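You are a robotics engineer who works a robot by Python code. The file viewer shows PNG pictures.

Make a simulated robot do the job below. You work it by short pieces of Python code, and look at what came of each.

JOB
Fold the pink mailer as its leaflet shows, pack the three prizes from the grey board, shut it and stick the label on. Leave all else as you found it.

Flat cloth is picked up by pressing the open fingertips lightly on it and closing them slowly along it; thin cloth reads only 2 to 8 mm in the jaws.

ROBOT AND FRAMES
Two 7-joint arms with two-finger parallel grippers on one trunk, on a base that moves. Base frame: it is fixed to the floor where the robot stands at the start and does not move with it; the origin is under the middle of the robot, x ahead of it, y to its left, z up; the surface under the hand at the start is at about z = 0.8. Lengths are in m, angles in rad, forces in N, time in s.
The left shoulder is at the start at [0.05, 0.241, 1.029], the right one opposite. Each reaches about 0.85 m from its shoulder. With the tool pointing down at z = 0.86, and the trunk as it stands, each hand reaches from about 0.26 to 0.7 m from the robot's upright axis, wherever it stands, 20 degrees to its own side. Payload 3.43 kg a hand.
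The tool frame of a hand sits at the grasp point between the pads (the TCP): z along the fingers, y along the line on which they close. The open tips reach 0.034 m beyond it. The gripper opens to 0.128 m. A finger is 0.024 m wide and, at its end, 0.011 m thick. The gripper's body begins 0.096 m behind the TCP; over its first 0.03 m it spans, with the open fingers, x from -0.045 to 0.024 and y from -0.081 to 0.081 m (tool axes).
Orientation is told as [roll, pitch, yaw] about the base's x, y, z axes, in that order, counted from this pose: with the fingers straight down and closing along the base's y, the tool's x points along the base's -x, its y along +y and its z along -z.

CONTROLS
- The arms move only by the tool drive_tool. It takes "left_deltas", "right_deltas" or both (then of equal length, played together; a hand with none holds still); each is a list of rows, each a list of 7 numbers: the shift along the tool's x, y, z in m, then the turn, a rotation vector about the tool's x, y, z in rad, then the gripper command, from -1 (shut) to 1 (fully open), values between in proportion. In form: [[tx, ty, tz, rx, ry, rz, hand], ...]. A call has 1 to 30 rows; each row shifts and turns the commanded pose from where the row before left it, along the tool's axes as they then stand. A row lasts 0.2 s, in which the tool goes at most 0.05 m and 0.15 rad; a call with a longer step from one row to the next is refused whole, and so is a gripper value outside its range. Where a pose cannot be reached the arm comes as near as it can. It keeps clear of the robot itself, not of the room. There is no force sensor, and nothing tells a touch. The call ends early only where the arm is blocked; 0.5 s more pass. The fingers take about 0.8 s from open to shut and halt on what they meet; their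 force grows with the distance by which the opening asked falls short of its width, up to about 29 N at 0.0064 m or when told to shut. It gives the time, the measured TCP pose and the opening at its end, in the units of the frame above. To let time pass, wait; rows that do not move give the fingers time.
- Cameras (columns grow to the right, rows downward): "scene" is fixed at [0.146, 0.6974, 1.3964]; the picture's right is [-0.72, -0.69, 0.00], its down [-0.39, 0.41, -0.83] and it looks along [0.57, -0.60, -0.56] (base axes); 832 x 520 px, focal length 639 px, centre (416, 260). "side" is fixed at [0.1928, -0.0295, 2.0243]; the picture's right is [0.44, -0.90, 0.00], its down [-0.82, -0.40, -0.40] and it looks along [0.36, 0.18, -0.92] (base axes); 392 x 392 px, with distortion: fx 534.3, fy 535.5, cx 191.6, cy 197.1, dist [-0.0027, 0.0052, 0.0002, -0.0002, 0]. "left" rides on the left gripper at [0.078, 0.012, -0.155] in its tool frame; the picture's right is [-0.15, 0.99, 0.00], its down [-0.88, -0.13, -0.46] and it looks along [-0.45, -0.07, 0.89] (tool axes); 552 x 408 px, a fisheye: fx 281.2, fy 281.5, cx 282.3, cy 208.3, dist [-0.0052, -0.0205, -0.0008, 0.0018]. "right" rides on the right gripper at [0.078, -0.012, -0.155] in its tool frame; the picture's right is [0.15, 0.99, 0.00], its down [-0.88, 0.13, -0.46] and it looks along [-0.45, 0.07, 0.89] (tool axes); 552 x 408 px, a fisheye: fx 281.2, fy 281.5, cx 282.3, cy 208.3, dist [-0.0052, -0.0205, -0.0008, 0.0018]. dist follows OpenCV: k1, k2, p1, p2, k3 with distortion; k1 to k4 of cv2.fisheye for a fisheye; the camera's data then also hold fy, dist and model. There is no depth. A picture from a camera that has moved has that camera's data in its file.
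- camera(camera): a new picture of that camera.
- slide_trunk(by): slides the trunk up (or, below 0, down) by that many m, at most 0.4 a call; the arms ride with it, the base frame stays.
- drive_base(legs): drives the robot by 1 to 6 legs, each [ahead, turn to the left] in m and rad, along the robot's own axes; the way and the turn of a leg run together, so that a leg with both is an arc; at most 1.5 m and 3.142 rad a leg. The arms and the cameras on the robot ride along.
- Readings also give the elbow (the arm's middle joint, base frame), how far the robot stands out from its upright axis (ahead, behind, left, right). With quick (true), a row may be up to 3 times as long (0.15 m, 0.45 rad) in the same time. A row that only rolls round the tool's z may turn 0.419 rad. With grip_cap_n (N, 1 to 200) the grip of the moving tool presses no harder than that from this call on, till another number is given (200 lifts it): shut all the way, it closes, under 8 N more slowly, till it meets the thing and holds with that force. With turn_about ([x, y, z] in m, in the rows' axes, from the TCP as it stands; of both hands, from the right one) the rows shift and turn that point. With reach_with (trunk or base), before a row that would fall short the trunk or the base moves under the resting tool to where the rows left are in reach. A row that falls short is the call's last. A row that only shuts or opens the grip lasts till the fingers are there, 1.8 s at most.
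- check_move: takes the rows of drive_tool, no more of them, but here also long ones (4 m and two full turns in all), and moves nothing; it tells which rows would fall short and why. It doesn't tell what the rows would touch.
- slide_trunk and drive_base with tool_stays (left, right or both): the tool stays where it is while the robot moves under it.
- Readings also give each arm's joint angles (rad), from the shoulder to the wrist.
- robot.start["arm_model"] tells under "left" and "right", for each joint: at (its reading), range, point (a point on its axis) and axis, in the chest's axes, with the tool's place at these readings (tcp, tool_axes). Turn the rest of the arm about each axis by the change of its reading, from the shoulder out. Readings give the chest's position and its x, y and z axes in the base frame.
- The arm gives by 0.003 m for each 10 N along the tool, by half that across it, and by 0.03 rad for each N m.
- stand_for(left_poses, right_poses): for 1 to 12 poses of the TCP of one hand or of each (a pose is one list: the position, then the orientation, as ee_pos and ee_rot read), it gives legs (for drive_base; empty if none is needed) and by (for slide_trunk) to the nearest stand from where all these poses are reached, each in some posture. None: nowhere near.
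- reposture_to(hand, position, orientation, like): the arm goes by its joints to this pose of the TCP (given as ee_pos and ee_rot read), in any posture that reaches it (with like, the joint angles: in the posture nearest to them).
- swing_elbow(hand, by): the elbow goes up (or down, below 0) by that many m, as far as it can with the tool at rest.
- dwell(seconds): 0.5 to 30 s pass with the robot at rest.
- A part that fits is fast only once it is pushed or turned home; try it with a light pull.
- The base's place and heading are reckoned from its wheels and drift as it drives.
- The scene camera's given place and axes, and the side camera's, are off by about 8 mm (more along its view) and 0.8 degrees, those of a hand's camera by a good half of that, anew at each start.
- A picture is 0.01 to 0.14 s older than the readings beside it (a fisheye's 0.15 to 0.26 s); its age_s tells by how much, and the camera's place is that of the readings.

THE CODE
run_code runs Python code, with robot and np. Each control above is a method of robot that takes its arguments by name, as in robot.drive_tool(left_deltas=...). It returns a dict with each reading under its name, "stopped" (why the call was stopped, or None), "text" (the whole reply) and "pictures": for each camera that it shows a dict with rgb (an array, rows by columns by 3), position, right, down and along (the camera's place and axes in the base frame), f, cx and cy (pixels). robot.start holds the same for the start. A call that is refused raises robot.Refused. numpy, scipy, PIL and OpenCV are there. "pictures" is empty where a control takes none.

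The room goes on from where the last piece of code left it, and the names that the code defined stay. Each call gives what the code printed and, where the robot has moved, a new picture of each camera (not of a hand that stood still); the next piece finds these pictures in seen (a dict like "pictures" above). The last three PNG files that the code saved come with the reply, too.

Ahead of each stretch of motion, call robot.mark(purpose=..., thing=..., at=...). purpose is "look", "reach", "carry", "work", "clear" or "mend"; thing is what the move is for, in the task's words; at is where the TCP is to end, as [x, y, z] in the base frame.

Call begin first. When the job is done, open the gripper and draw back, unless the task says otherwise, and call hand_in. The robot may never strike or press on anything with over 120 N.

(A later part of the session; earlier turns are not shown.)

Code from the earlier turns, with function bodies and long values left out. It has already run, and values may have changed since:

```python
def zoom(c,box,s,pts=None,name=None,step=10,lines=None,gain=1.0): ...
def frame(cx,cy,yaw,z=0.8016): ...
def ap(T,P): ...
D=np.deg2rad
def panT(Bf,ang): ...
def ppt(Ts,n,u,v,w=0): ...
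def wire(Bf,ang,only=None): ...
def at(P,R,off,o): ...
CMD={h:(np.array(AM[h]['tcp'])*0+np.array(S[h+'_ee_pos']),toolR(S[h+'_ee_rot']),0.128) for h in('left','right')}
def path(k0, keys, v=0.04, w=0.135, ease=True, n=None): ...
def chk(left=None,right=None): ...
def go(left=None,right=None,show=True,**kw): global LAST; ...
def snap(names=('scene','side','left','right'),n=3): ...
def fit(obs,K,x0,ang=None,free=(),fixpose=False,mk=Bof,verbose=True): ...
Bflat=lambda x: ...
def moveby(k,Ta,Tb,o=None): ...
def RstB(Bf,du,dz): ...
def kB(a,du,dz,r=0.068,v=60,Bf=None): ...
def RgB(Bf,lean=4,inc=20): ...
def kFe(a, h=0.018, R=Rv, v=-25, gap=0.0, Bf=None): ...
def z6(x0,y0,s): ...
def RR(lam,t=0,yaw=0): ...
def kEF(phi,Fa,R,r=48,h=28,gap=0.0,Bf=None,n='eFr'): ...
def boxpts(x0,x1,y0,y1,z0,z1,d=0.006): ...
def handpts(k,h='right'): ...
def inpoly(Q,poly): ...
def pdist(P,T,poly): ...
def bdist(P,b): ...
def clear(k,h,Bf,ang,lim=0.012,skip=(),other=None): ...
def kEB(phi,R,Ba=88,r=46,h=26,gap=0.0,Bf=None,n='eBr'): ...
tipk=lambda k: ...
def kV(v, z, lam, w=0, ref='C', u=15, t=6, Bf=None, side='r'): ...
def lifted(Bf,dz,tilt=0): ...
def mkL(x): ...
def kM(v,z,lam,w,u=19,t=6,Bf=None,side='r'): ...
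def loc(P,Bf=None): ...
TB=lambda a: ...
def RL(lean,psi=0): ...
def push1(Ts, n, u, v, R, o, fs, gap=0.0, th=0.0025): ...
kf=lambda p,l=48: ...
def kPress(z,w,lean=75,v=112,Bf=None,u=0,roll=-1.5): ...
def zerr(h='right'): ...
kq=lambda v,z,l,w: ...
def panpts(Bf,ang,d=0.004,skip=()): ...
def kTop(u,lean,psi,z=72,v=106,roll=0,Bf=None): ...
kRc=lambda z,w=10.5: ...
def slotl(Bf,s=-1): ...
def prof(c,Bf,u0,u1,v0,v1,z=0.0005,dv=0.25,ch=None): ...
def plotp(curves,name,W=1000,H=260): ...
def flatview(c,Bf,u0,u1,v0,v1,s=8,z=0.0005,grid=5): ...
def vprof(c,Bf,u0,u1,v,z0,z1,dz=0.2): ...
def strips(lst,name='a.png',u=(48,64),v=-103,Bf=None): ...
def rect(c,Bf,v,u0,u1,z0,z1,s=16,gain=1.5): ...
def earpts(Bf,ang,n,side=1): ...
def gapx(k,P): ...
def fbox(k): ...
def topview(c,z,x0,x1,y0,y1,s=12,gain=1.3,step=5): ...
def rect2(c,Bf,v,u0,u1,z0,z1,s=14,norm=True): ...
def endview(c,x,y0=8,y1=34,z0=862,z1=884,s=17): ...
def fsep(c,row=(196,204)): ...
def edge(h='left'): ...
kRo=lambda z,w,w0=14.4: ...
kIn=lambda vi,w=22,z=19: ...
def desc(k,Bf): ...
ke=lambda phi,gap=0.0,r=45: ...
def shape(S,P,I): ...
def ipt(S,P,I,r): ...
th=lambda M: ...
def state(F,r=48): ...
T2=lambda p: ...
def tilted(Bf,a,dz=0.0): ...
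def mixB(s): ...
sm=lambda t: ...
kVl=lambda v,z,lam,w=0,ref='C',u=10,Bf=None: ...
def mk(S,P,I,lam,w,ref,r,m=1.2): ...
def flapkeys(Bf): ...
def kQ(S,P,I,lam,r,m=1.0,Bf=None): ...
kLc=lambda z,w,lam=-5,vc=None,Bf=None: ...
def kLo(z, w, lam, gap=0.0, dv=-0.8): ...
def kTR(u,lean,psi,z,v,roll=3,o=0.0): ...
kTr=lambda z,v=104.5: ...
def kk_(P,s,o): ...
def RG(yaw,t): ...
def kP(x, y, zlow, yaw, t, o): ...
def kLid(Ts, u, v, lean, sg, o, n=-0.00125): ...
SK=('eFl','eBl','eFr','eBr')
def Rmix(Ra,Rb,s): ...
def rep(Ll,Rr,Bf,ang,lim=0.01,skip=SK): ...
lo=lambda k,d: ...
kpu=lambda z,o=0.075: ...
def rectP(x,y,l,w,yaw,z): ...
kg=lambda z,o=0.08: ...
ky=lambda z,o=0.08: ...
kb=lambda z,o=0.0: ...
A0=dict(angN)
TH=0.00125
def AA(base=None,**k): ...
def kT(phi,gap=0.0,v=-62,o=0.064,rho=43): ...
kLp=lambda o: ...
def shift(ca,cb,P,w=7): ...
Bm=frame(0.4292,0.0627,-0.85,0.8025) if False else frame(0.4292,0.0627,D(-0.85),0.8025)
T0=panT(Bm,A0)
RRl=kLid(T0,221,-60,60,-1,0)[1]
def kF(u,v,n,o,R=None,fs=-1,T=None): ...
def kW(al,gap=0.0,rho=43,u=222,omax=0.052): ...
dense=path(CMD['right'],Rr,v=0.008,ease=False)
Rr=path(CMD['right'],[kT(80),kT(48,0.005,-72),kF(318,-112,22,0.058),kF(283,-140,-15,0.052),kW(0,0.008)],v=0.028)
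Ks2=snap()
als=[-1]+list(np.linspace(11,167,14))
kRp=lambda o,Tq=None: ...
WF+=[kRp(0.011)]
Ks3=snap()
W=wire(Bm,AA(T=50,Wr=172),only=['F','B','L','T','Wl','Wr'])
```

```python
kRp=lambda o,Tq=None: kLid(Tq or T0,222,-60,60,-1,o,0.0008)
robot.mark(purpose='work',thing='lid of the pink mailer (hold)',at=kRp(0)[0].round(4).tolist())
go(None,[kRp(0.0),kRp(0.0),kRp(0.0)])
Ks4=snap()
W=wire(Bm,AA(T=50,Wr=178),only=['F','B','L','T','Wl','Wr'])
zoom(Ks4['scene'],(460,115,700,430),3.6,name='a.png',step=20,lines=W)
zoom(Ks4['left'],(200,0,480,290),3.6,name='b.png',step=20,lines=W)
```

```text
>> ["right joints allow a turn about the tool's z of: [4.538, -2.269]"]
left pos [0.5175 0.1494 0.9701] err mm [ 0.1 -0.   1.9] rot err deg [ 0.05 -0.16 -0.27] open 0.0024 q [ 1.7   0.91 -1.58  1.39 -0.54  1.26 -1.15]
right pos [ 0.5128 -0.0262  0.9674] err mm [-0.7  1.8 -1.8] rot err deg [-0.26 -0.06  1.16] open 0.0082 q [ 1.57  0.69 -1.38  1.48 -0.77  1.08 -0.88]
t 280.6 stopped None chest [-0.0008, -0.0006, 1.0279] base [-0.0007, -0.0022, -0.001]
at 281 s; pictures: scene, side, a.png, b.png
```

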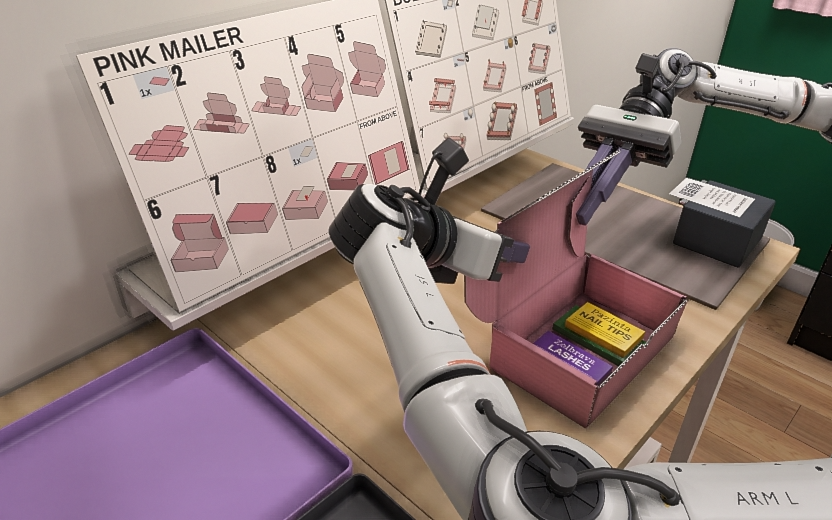

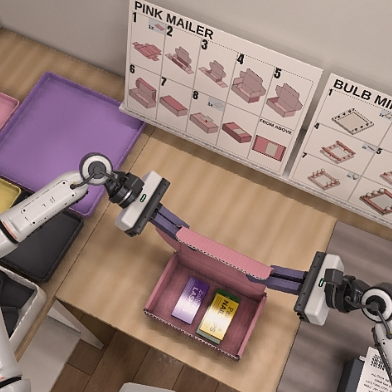

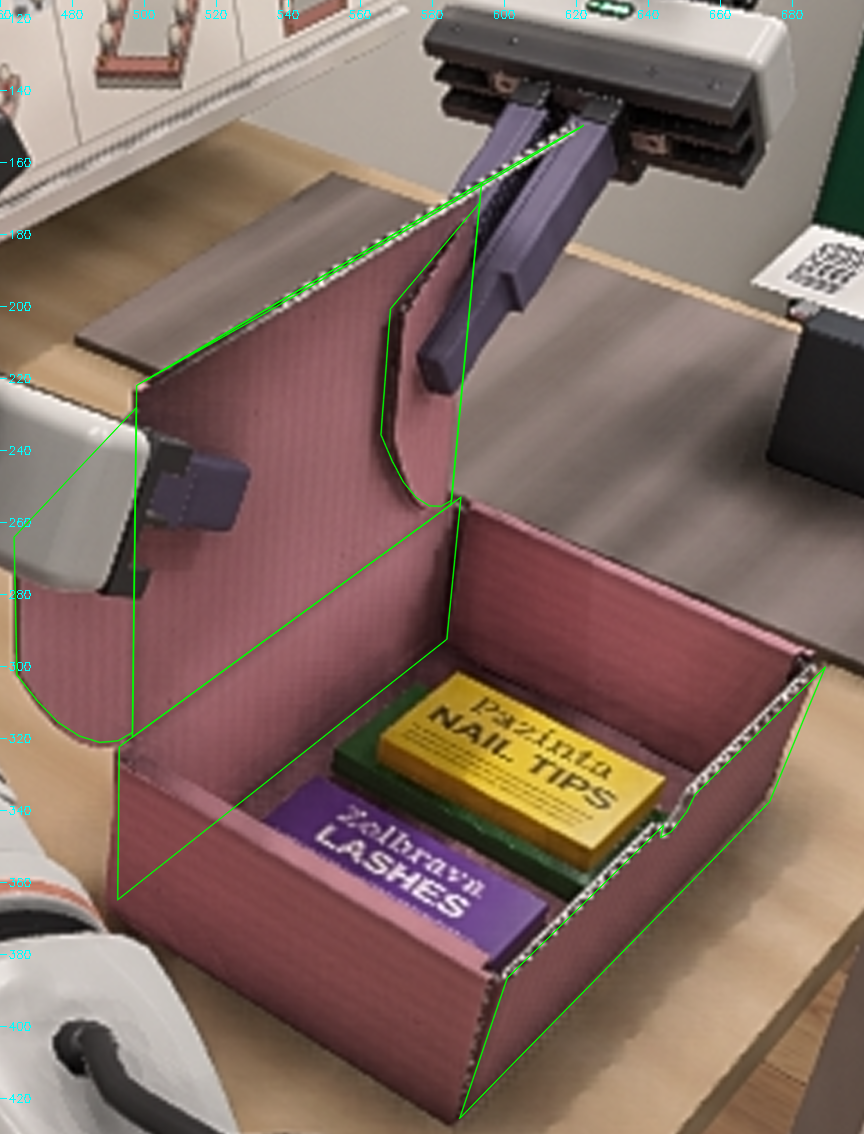

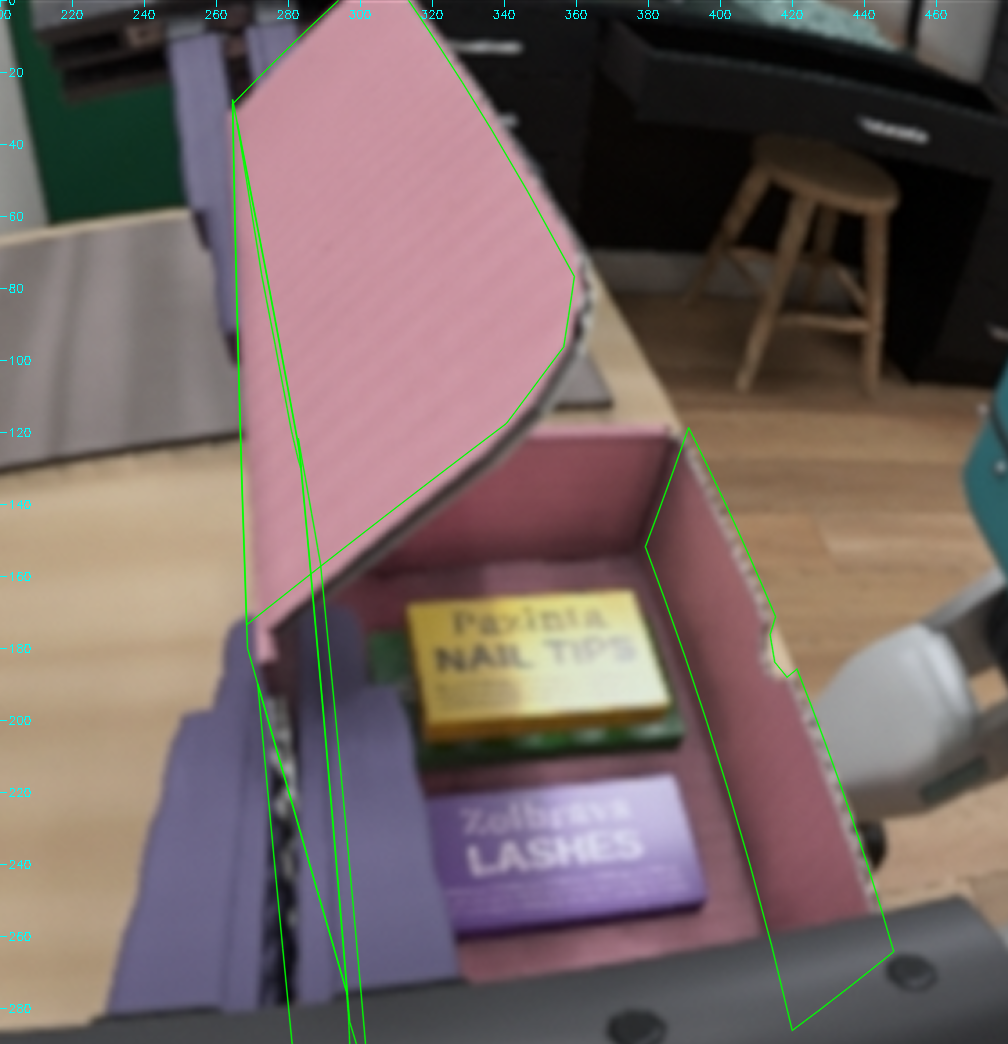

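```python
RLl=kLid(T0,221,62,60,1,0)[1]
def kWl(al,gap=0.0,rho=40,u=232,o=0.034,Lang=None):
    Tq=panT(Bm,AA(Wl=al,**({} if Lang is None else {'L':Lang})))
    return push1(Tq,'Wl',u,102+rho,RLl,o,-1,gap,0.002)
k0=CMD['left']
Ll=[(k0[0],k0[1],0.03)]
L2=path(Ll[0],[kLid(T0,228,110,60,1,0.034,0.002),kWl(0,0.005)],v=0.03)
als=np.linspace(4,96,9)
L3=[kWl(a) for a in als]
rep(L2,None,Bm,AA(T=50,Wr=173),0.012)
rep(L3,None,Bm,[AA(T=50,Wr=173,Wl=a) for a in als],0.012)
Ls=np.linspace(0,53,11)[1:]
def withlid(k,Ta,Tb):
    M=Tb@np.linalg.inv(Ta); return (M[:3,:3]@k[0]+M[:3,3],M[:3,:3]@k[1],k[2])
R4=[withlid(CMD['right'],T0['L'],panT(Bm,AA(L=l))['L']) for l in Ls]
L4=[kWl(96,Lang=l,u=232+4*l/53,rho=40-6*l/53) for l in Ls]
rep(L4,R4,Bm,[AA(T=50,Wr=173,Wl=96,L=l) for l in Ls],0.015)
n=len(Ll+L2+L3)
chk(Ll+L2+L3+L4,[CMD['right']]*n+R4)
```

```text
0 [0.517 0.166 0.97 ] 32 [ 0.514 -0.028  0.969] 0 L:  | R: f+/L:1 f+/Wr:0 f-/L:1 f-/Wr:0
1 [0.517 0.194 0.974] 34 [ 0.514 -0.028  0.969] 0 L:  | R: f+/L:1 f+/Wr:0 f-/L:1 f-/Wr:0
2 [0.512 0.222 0.978] 34 [ 0.514 -0.028  0.969] 0 L: f-/Wl:11 | R: f+/L:1 f+/Wr:0 f-/L:1 f-/Wr:0
3 [0.509 0.233 0.98 ] 34 [ 0.514 -0.028  0.969] 0 L: f-/Wl:7 | R: f+/L:1 f+/Wr:0 f-/L:1 f-/Wr:0
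0 [0.502 0.234 0.981] 34 [ 0.514 -0.028  0.969] 0 L: f-/Wl:2 | R: f+/L:1 f+/Wr:0 f-/L:1 f-/Wr:0
1 [0.495 0.234 0.981] 34 [ 0.514 -0.028  0.969] 0 L: f-/Wl:2 | R: f+/L:1 f+/Wr:0 f-/L:1 f-/Wr:0
2 [0.487 0.233 0.982] 34 [ 0.514 -0.028  0.969] 0 L: f-/Wl:2 | R: f+/L:1 f+/Wr:0 f-/L:1 f-/Wr:0
3 [0.48  0.231 0.983] 34 [ 0.514 -0.028  0.969] 0 L: f-/Wl:2 | R: f+/L:1 f+/Wr:0 f-/L:1 f-/Wr:0
4 [0.473 0.227 0.983] 34 [ 0.514 -0.028  0.969] 0 L: f-/Wl:2 | R: f+/L:1 f+/Wr:0 f-/L:1 f-/Wr:0
5 [0.466 0.221 0.984] 34 [ 0.514 -0.028  0.969] 0 L: f-/Wl:2 | R: f+/L:1 f+/Wr:0 f-/L:1 f-/Wr:0
6 [0.461 0.214 0.984] 34 [ 0.514 -0.028  0.969] 0 L: f-/Wl:2 | R: f+/L:1 f+/Wr:0 f-/L:1 f-/Wr:0
7 [0.457 0.206 0.985] 34 [ 0.514 -0.028  0.969] 0 L: f-/Wl:2 | R: f+/L:1 f+/Wr:0 f-/L:1 f-/Wr:0
8 [0.456 0.198 0.985] 34 [ 0.514 -0.028  0.969] 0 L: f-/Wl:2 | R: f+/L:1 f+/Wr:0 f-/L:1 f-/Wr:0
0 [0.447 0.198 0.982] 34 [ 0.504 -0.028  0.97 ] 0 L: f-/Wl:2 | R: f+/L:1 f+/Wr:0 f-/L:1 f-/Wr:0
1 [0.44  0.199 0.978] 34 [ 0.495 -0.028  0.969] 0 L: f-/Wl:2 | R: f+/L:1 f+/Wr:0 f-/L:1 f-/Wr:0
2 [0.432 0.199 0.974] 34 [ 0.486 -0.028  0.968] 0 L: f-/Wl:2 | R: f+/L:1 f+/Wr:0 f-/L:1 f-/Wr:0
3 [0.425 0.199 0.969] 34 [ 0.477 -0.027  0.965] 0 L: f+/Wl:14 f-/Wl:2 | R: f+/L:1 f+/Wr:0 f-/L:1 f-/Wr:0
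4 [0.419 0.199 0.963] 34 [ 0.469 -0.027  0.962] 0 L: f+/Wl:14 f-/Wl:2 | R: f+/L:1 f+/Wr:0 f-/L:1 f-/Wr:0
5 [0.413 0.2   0.957] 34 [ 0.461 -0.027  0.959] 0 L: f+/Wl:14 f-/Wl:2 | R: f+/L:1 f+/Wr:0 f-/L:1 f-/Wr:0
6 [0.407 0.2   0.951] 34 [ 0.453 -0.027  0.954] 0 L: f+/Wl:15 f-/Wl:2 | R: f+/L:1 f+/Wr:0 f-/L:1 f-/Wr:0
7 [0.402 0.2   0.943] 34 [ 0.445 -0.027  0.949] 0 L: f-/Wl:2 | R: f+/L:1 f+/Wr:0 f-/L:1 f-/Wr:0
8 [0.398 0.2   0.936] 34 [ 0.439 -0.027  0.943] 0 L: f-/Wl:2 | R: f+/L:1 f+/Wr:0 f-/L:1 f-/Wr:0
9 [0.394 0.2   0.928] 34 [ 0.432 -0.027  0.937] 0 L: f-/Wl:2 | R: f+/L:1 f+/Wr:0 f-/L:1 f-/Wr:0
24 rows: every row is in reach
at 281 s; pictures: scene, side
```

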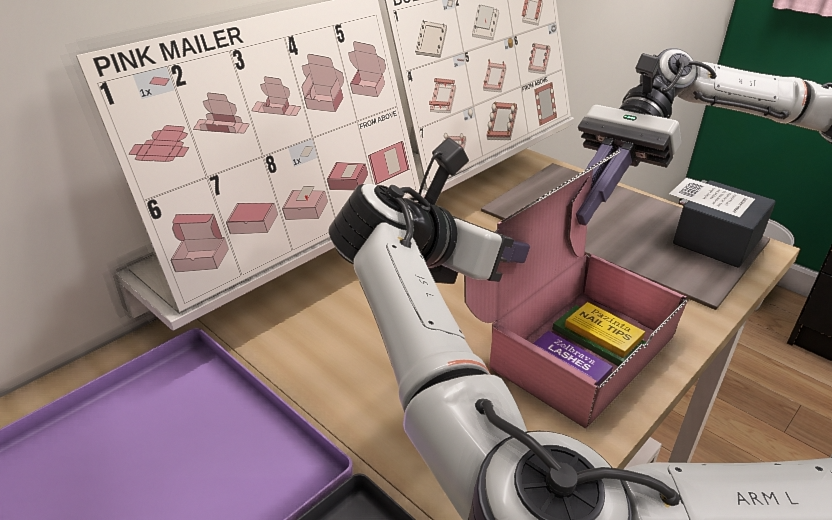

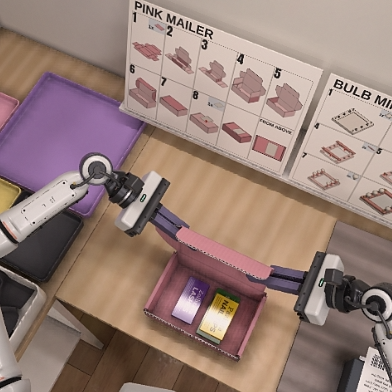

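```python
robot.mark(purpose='reach',thing='left wing of the lid',at=L2[-1][0].round(4).tolist())
go(Ll+L2,None)
Ks5=snap()
W=wire(Bm,AA(T=50,Wr=173),only=['F','B','L','T','Wl','Wr'])
zoom(Ks5['scene'],(460,115,700,430),3.6,name='a.png',step=20,lines=W)
zoom(Ks5['left'],(200,0,480,290),3.6,name='b.png',step=20,lines=W)
for n,u,v in[('F',-140,109),('F',-140,-109),('B',141,-109),('B',141,109)]:
    P=ppt(T0,n,u,v); print(n,u,v,shift(Ks2['side'],Ks5['side'],P),shift(Ks2['scene'],Ks5['scene'],P))
```

```text
>> ["left joints allow a turn about the tool's z of: [1.92, -4.538]"]
left pos [0.5091 0.234  0.9794] err mm [-0.   1.  -0.6] rot err deg [ 0.12 -0.29  0.2 ] open 0.0335 q [ 1.69  1.01 -1.53  1.27 -0.53  1.48 -1.24]
right pos [ 0.5152 -0.0268  0.968 ] err mm [ 1.7  1.2 -1.2] rot err deg [-0.4  -0.16  0.33] open 0.008 q [ 1.57  0.7  -1.38  1.49 -0.78  1.06 -0.87]
t 282.5 stopped None chest [-0.0007, -0.0006, 1.0279] base [-0.0007, -0.0022, -0.001]
F -140 109 (array([-0.375, -3.75 ]), 0.92, array([6.7, 4.5])) (array([-4., -4.]), 0.49, array([ 6.4, -2.3]))
F -140 -109 (array([-2.25 , -1.375]), 0.92, array([0.4, 5.3])) (array([-0.5  , -0.375]), 0.81, array([ 0.8, -0.3]))
B 141 -109 (array([-0.5 , -0.25]), 0.75, array([0. , 1.2])) (array([-0.75,  0.  ]), 0.95, array([0.8, 0.8]))
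B 141 109 (array([ 1.25, -2.75]), 0.91, array([7. , 0.4])) (array([-4.5 , -2.25]), 0.89, array([6.8, 0.5]))
at 283 s; pictures: scene, left, side, a.png, b.png
```

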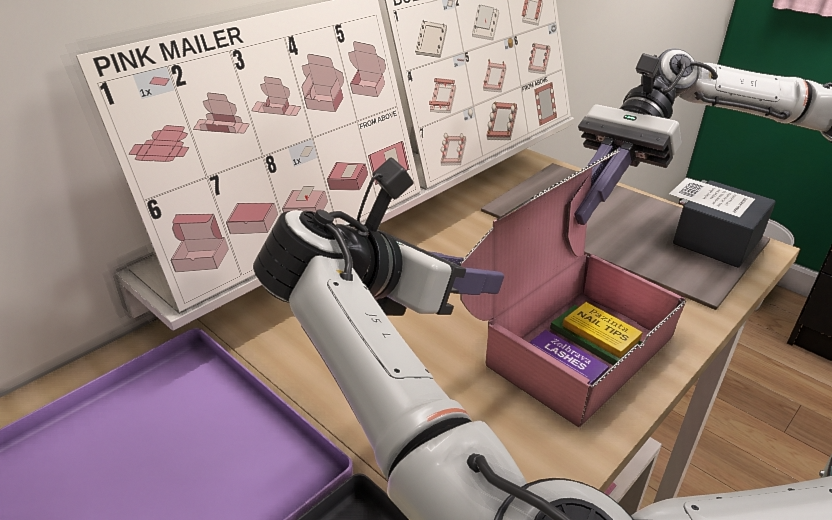

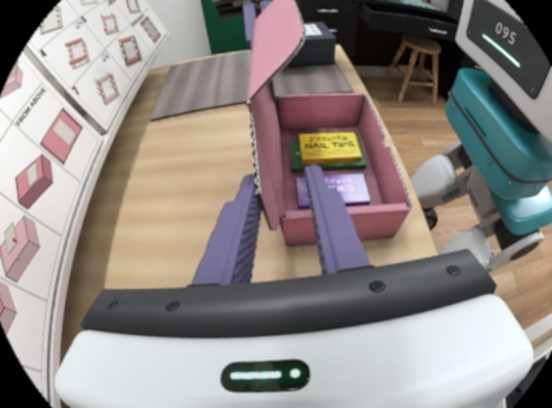

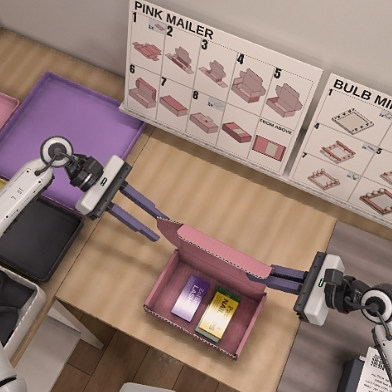

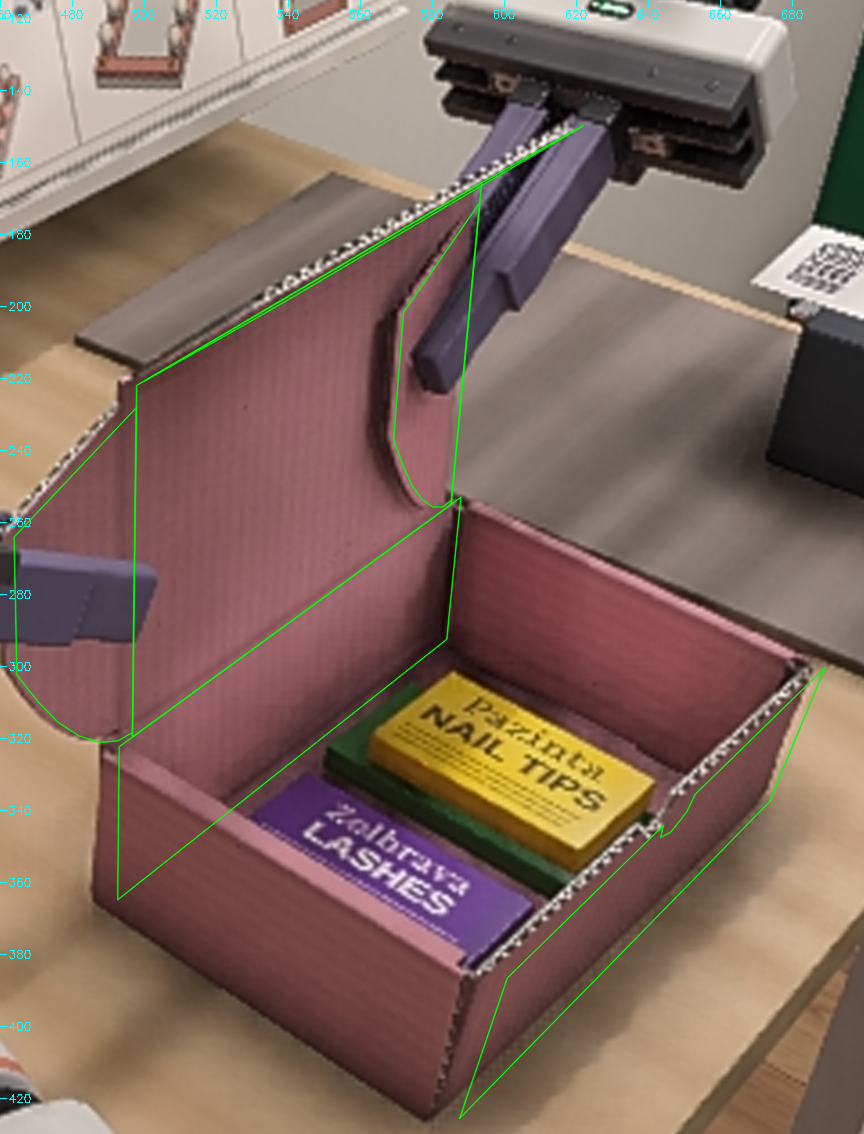

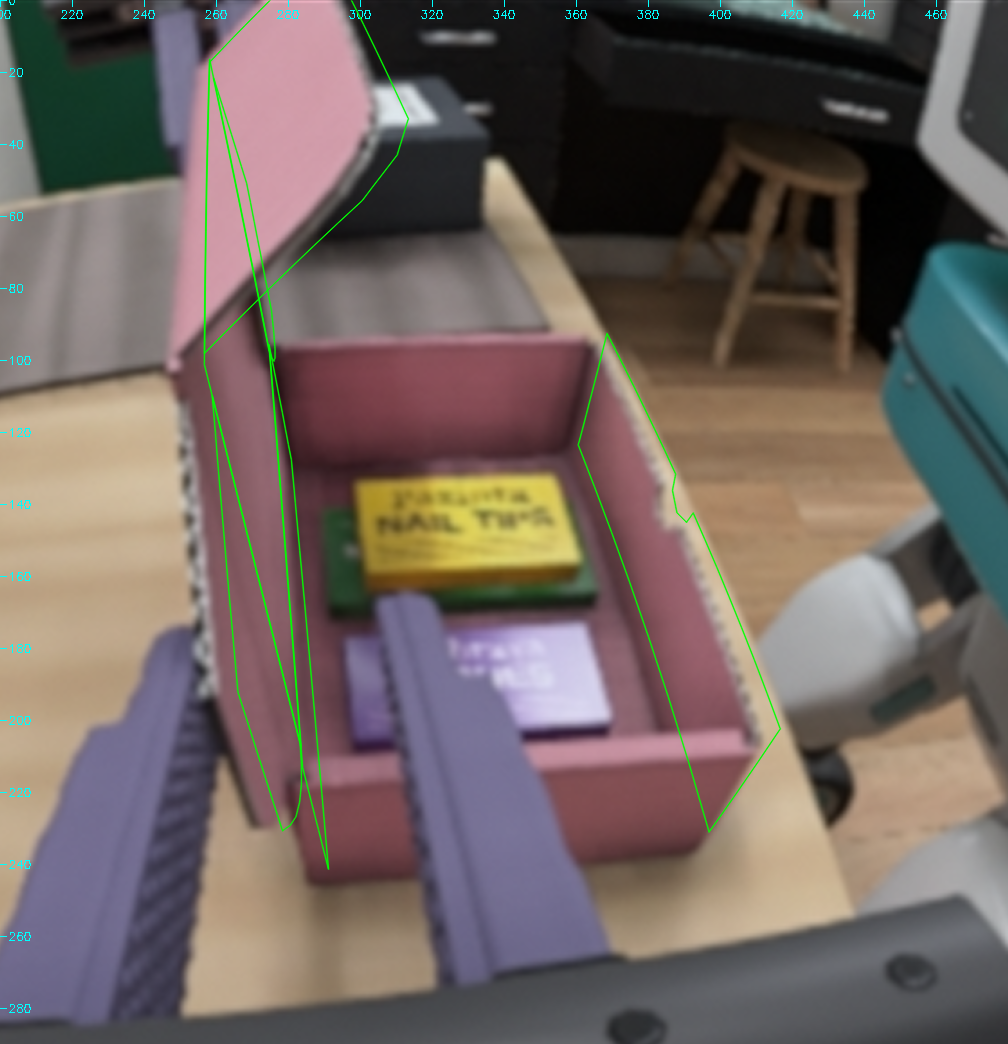

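```python
L3=[kWl(a,rho=38) for a in np.linspace(3,95,9)]
robot.mark(purpose='work',thing='left wing of the lid (fold)',at=L3[-1][0].round(4).tolist())
go(L3,None)
Ks6=snap()
W=wire(Bm,AA(T=50,Wr=173,Wl=95),only=['F','B','L','T','Wl','Wr'])
zoom(Ks6['scene'],(460,115,700,430),3.6,name='a.png',step=20,lines=W)
zoom(Ks6['left'],(100,0,420,290),3.6,name='b.png',step=20,lines=W)
zoom(Ks6['side'],(135,205,315,370),6,name='c.png',lines=W)
for n,u,v in[('F',-140,109),('F',-140,-109),('B',141,-109),('B',141,109)]:
    P=ppt(T0,n,u,v); print(n,u,v,shift(Ks2['side'],Ks6['side'],P),shift(Ks2['scene'],Ks6['scene'],P))
```

```text
>> ["left joints allow a turn about the tool's z of: [1.92, -4.538]"]
left pos [0.4568 0.1992 0.9849] err mm [-0.9  0.4  0.4] rot err deg [-0.09 -0.06  0.15] open 0.0338 q [ 1.72  1.14 -1.54  1.59 -0.53  1.33 -1.13]
right pos [ 0.5149 -0.0282  0.9682] err mm [ 1.4 -0.2 -1. ] rot err deg [-0.27 -0.12  0.72] open 0.0081 q [ 1.56  0.7  -1.38  1.48 -0.78  1.08 -0.88]
t 284.8 stopped None chest [0.0001, 0.0004, 1.0286] base [-0.0007, -0.0022, -0.001]
F -140 109 (array([ 0.125, -1.5  ]), 0.96, array([2.9, 1.3])) (array([-3.  , -0.75]), 0.86, array([3. , 1.3]))
F -140 -109 (array([-0.625, -0.5  ]), 0.92, array([0.3, 1.6])) (array([-0.625,  0.   ]), 0.93, array([0.6, 0.6]))
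B 141 -109 (array([0., 0.]), 0.76, array([ 0., -0.])) (array([-0.375, -0.125]), 0.95, array([0.6, 0.1]))
B 141 109 (array([2.75, 6.  ]), 0.64, array([ -9.7, -11.8])) (array([-1.5 , -1.75]), 0.65, array([ 3.4, -1.4]))
at 285 s; pictures: scene, left, side, a.png, b.png, c.png
```

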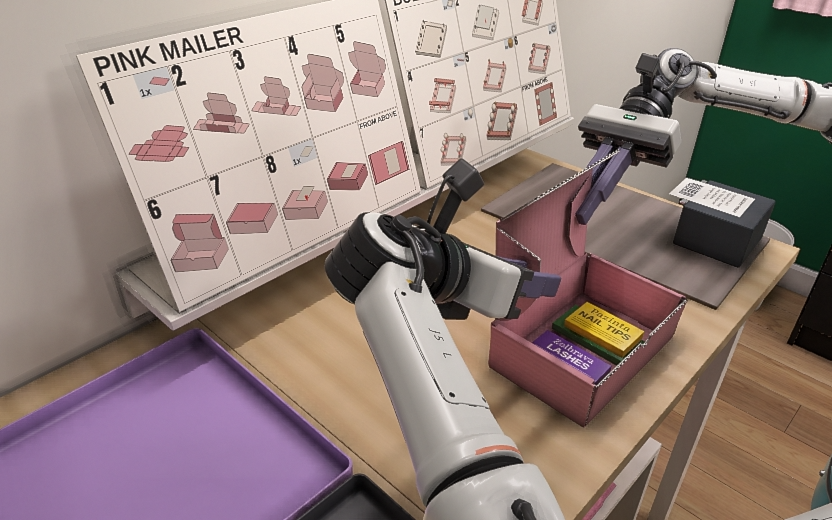

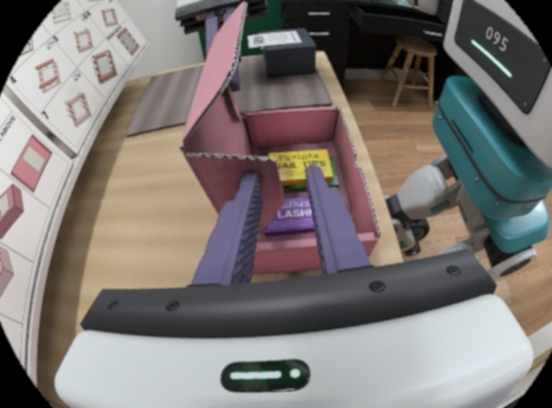

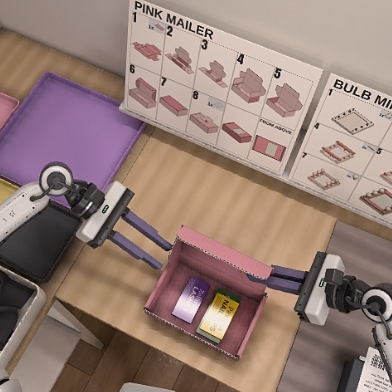

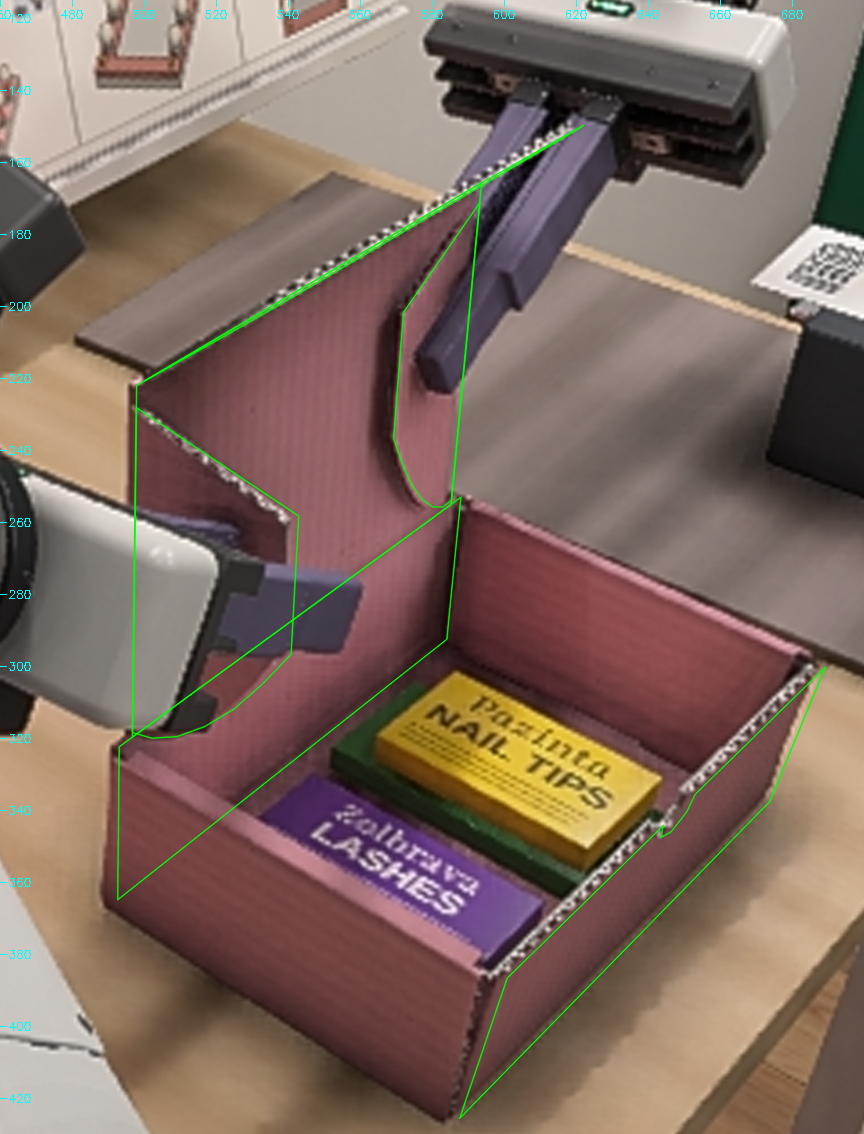

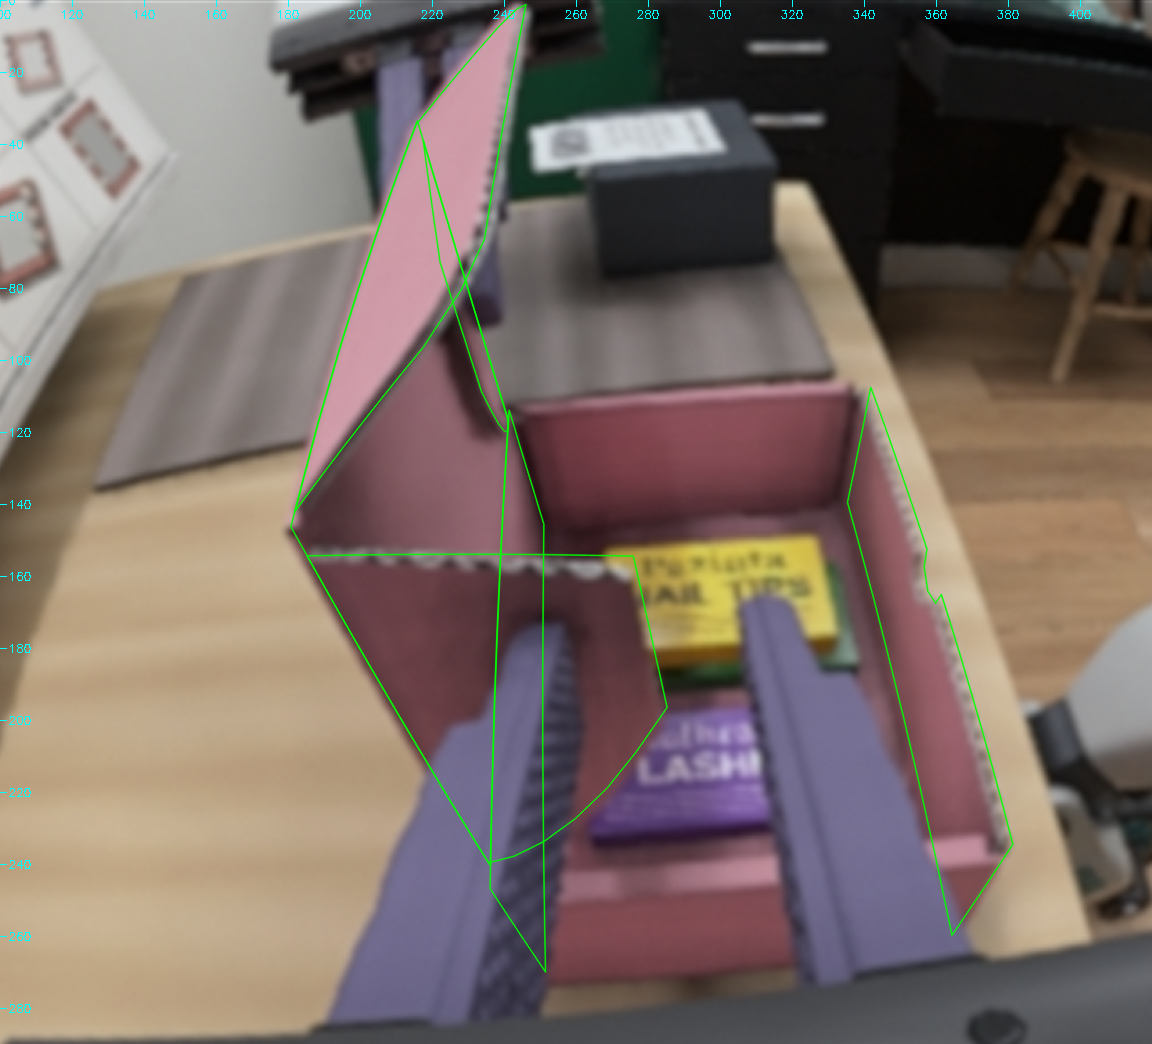

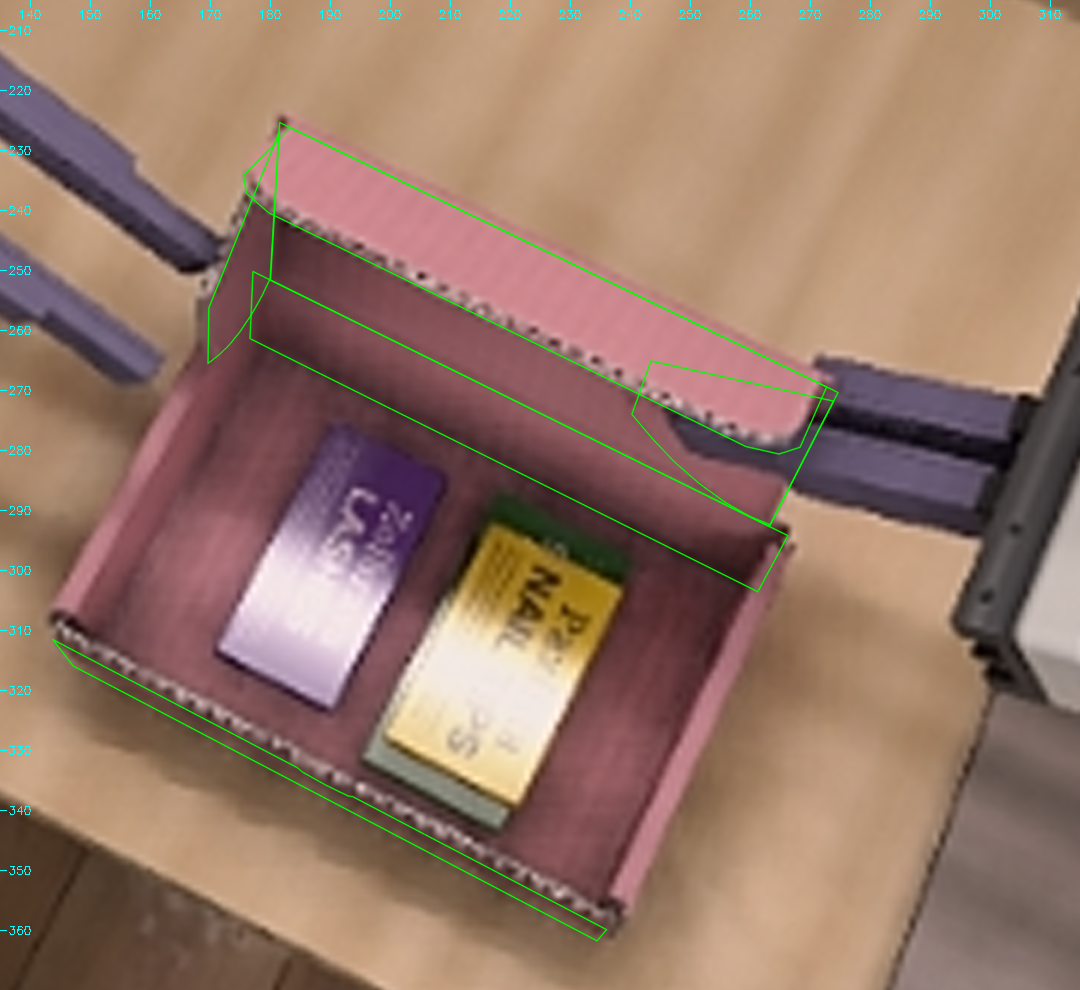

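```python
Bm=frame(0.4309,0.0635,D(-1.45),0.8025); T0=panT(Bm,A0)
Ls=np.array([0,3,8,13.5,19,24.5,30,35.5,41,46.5,51,53])
R4=[withlid(CMD['right'],T0['L'],panT(Bm,AA(L=l))['L']) for l in Ls]
L4=[kWl(100,Lang=l,u=232+4*l/53,rho=39-3*l/53) for l in Ls]
print((L4[0][0]-CMD['left'][0])*1000)
robot.mark(purpose='work',thing='lid of the pink mailer (lower, wings inside)',at=R4[-1][0].round(4).tolist())
go(L4,R4)
Ks7=snap()
W=wire(Bm,AA(T=50,Wr=173,Wl=100,L=53),only=['F','B','L','T','Wl','Wr'])
zoom(Ks7['scene'],(460,195,700,440),4.5,name='a.png',step=20,lines=W)
zoom(Ks7['left'],(60,0,420,290),3.4,name='b.png',step=20,lines=W)
zoom(Ks7['side'],(135,225,305,370),6,name='c.png',lines=W)
```

```text
[ 1.22662313 -2.88660538  0.0641015 ]
>> ["left joints allow a turn about the tool's z of: [1.745, -4.363]", "right joints allow a turn about the tool's z of: [3.84, -3.491]"]
left pos [0.3944 0.1994 0.9265] err mm [-1.   0.3  0.1] rot err deg [-0.1   0.03  0.06] open 0.0333 q [ 1.61  1.34 -1.57  1.87 -0.56  1.19 -1.19]
right pos [ 0.4332 -0.0261  0.9357] err mm [ 0.6 -0.1 -0.2] rot err deg [-0.13 -0.56 -0.16] open 0.0079 q [ 1.5   1.06 -1.54  2.28 -1.83  0.35 -0.69]
t 287.8 stopped None chest [-0.0002, -0.0004, 1.0285] base [-0.0007, -0.0022, -0.001]
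at 288 s; pictures: scene, right, left, side, a.png, b.png, c.png
```

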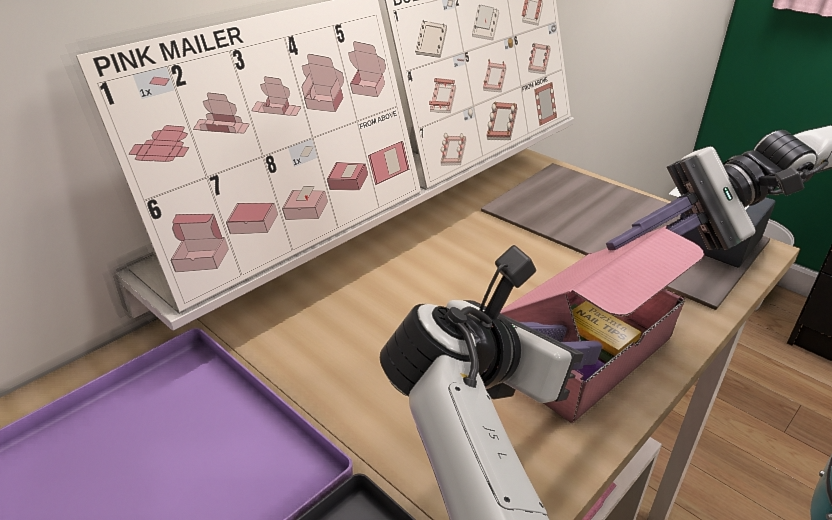

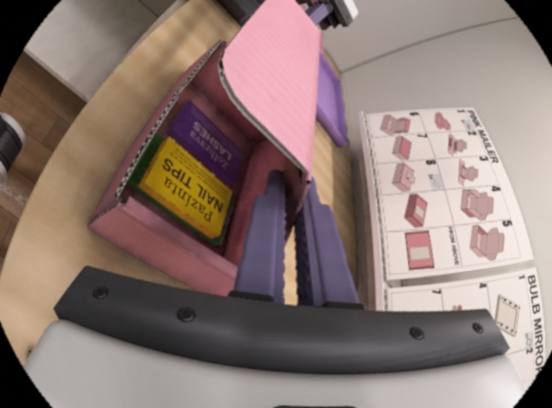

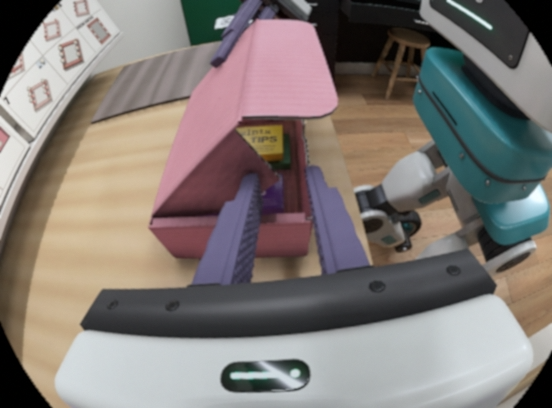

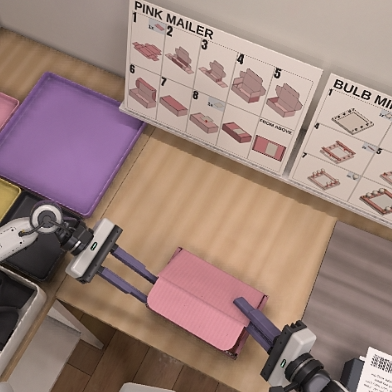

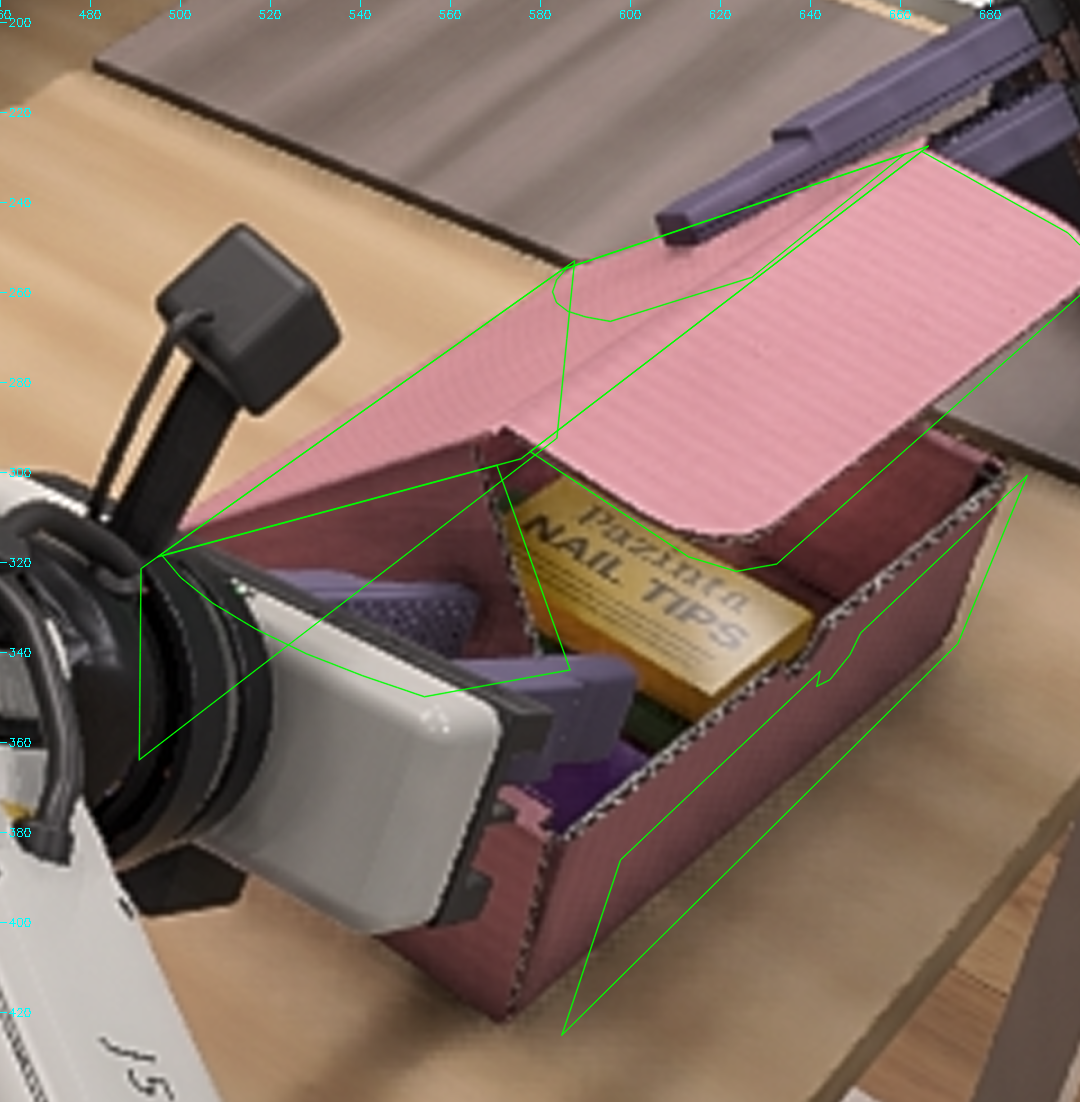

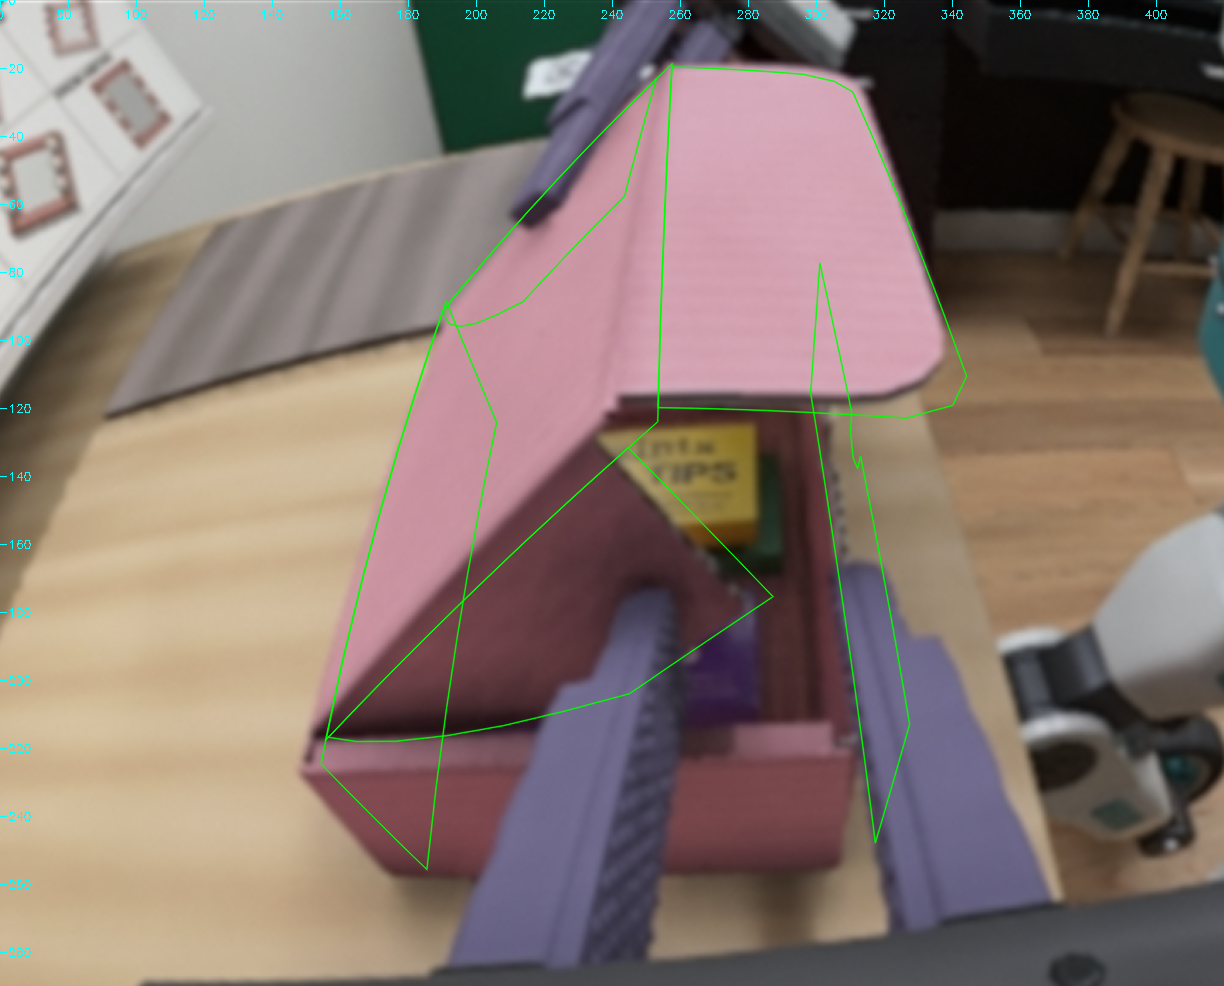

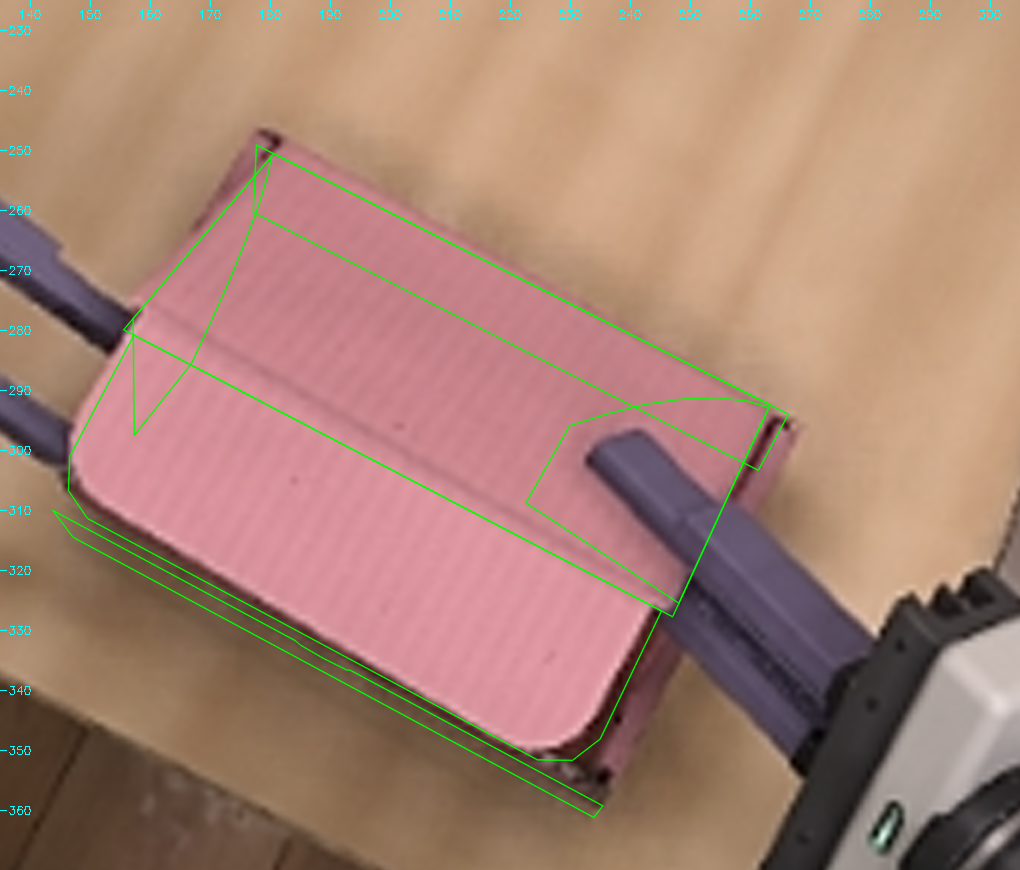

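```python
sa=z6(460,195,4.5); sl=z6(60,0,3.4); ss=z6(135,225,6)
obs=[('scene','F',-140,109.3,sa(562,838)),('scene','F',-140,-109.3,sa(1003,472)),('scene','F',-71.7,109.3,sa(512,1012)),
('scene','L',280,102,sa(497,433)),('scene','L',280,-102,sa(925,147)),
('left','L',280,102,sl(614,414)),('left','L',141,102,sl(320,730)),('left','Wl',252,162,sl(745,590)),('left','F',-140,109.3,sl(853,742)),
('side','B',141,109.3,ss(270,133)),('side','B',141,-109.3,ss(783,420)),('side','L',280,-102,ss(675,608)),
('scene','T',340,75,sa(765,530)),('left','T',340,80,sl(945,345))]
x7,a7=fit(obs,Ks7,[0.438,0.065,D(-3)],AA(T=50,Wr=173,Wl=100,L=50,B=89),free=('B','L','F','Wl','T'),mk=Bflat)
B7=Bflat(x7); print(np.rad2deg(x7[2]))
W=wire(B7,a7,only=['F','B','L','T','Wl','Wr','Pl','Pr'])
zoom(Ks7['scene'],(460,195,720,440),4.5,name='a.png',step=20,lines=W)
zoom(Ks7['left'],(60,0,420,290),3.4,name='b.png',step=20,lines=W)
zoom(Ks7['right'],(60,0,400,310),3.4,name='c.png',step=20,lines=W)
```

```text
pose [ 0.4403  0.0638 -0.0618] {'B': np.float64(92.3), 'L': np.float64(44.0), 'F': np.float64(86.9), 'Wl': np.float64(101.4), 'T': np.float64(48.3)} res [0.4, -0.3, -0.4, -0.3, -0.1, 0.2, -0.8, 0.9, 0.8, -2.0, -0.2, 0.6, -1.5, 0.8, 1.0, -0.1, 0.3, -0.6, -0.6, 0.6, 0.9, 0.7, -1.2, 0.8, 0.8, -1.9, -1.0, 1.2]
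-3.5427203186053515
at 288 s; pictures: a.png, b.png, c.png
```

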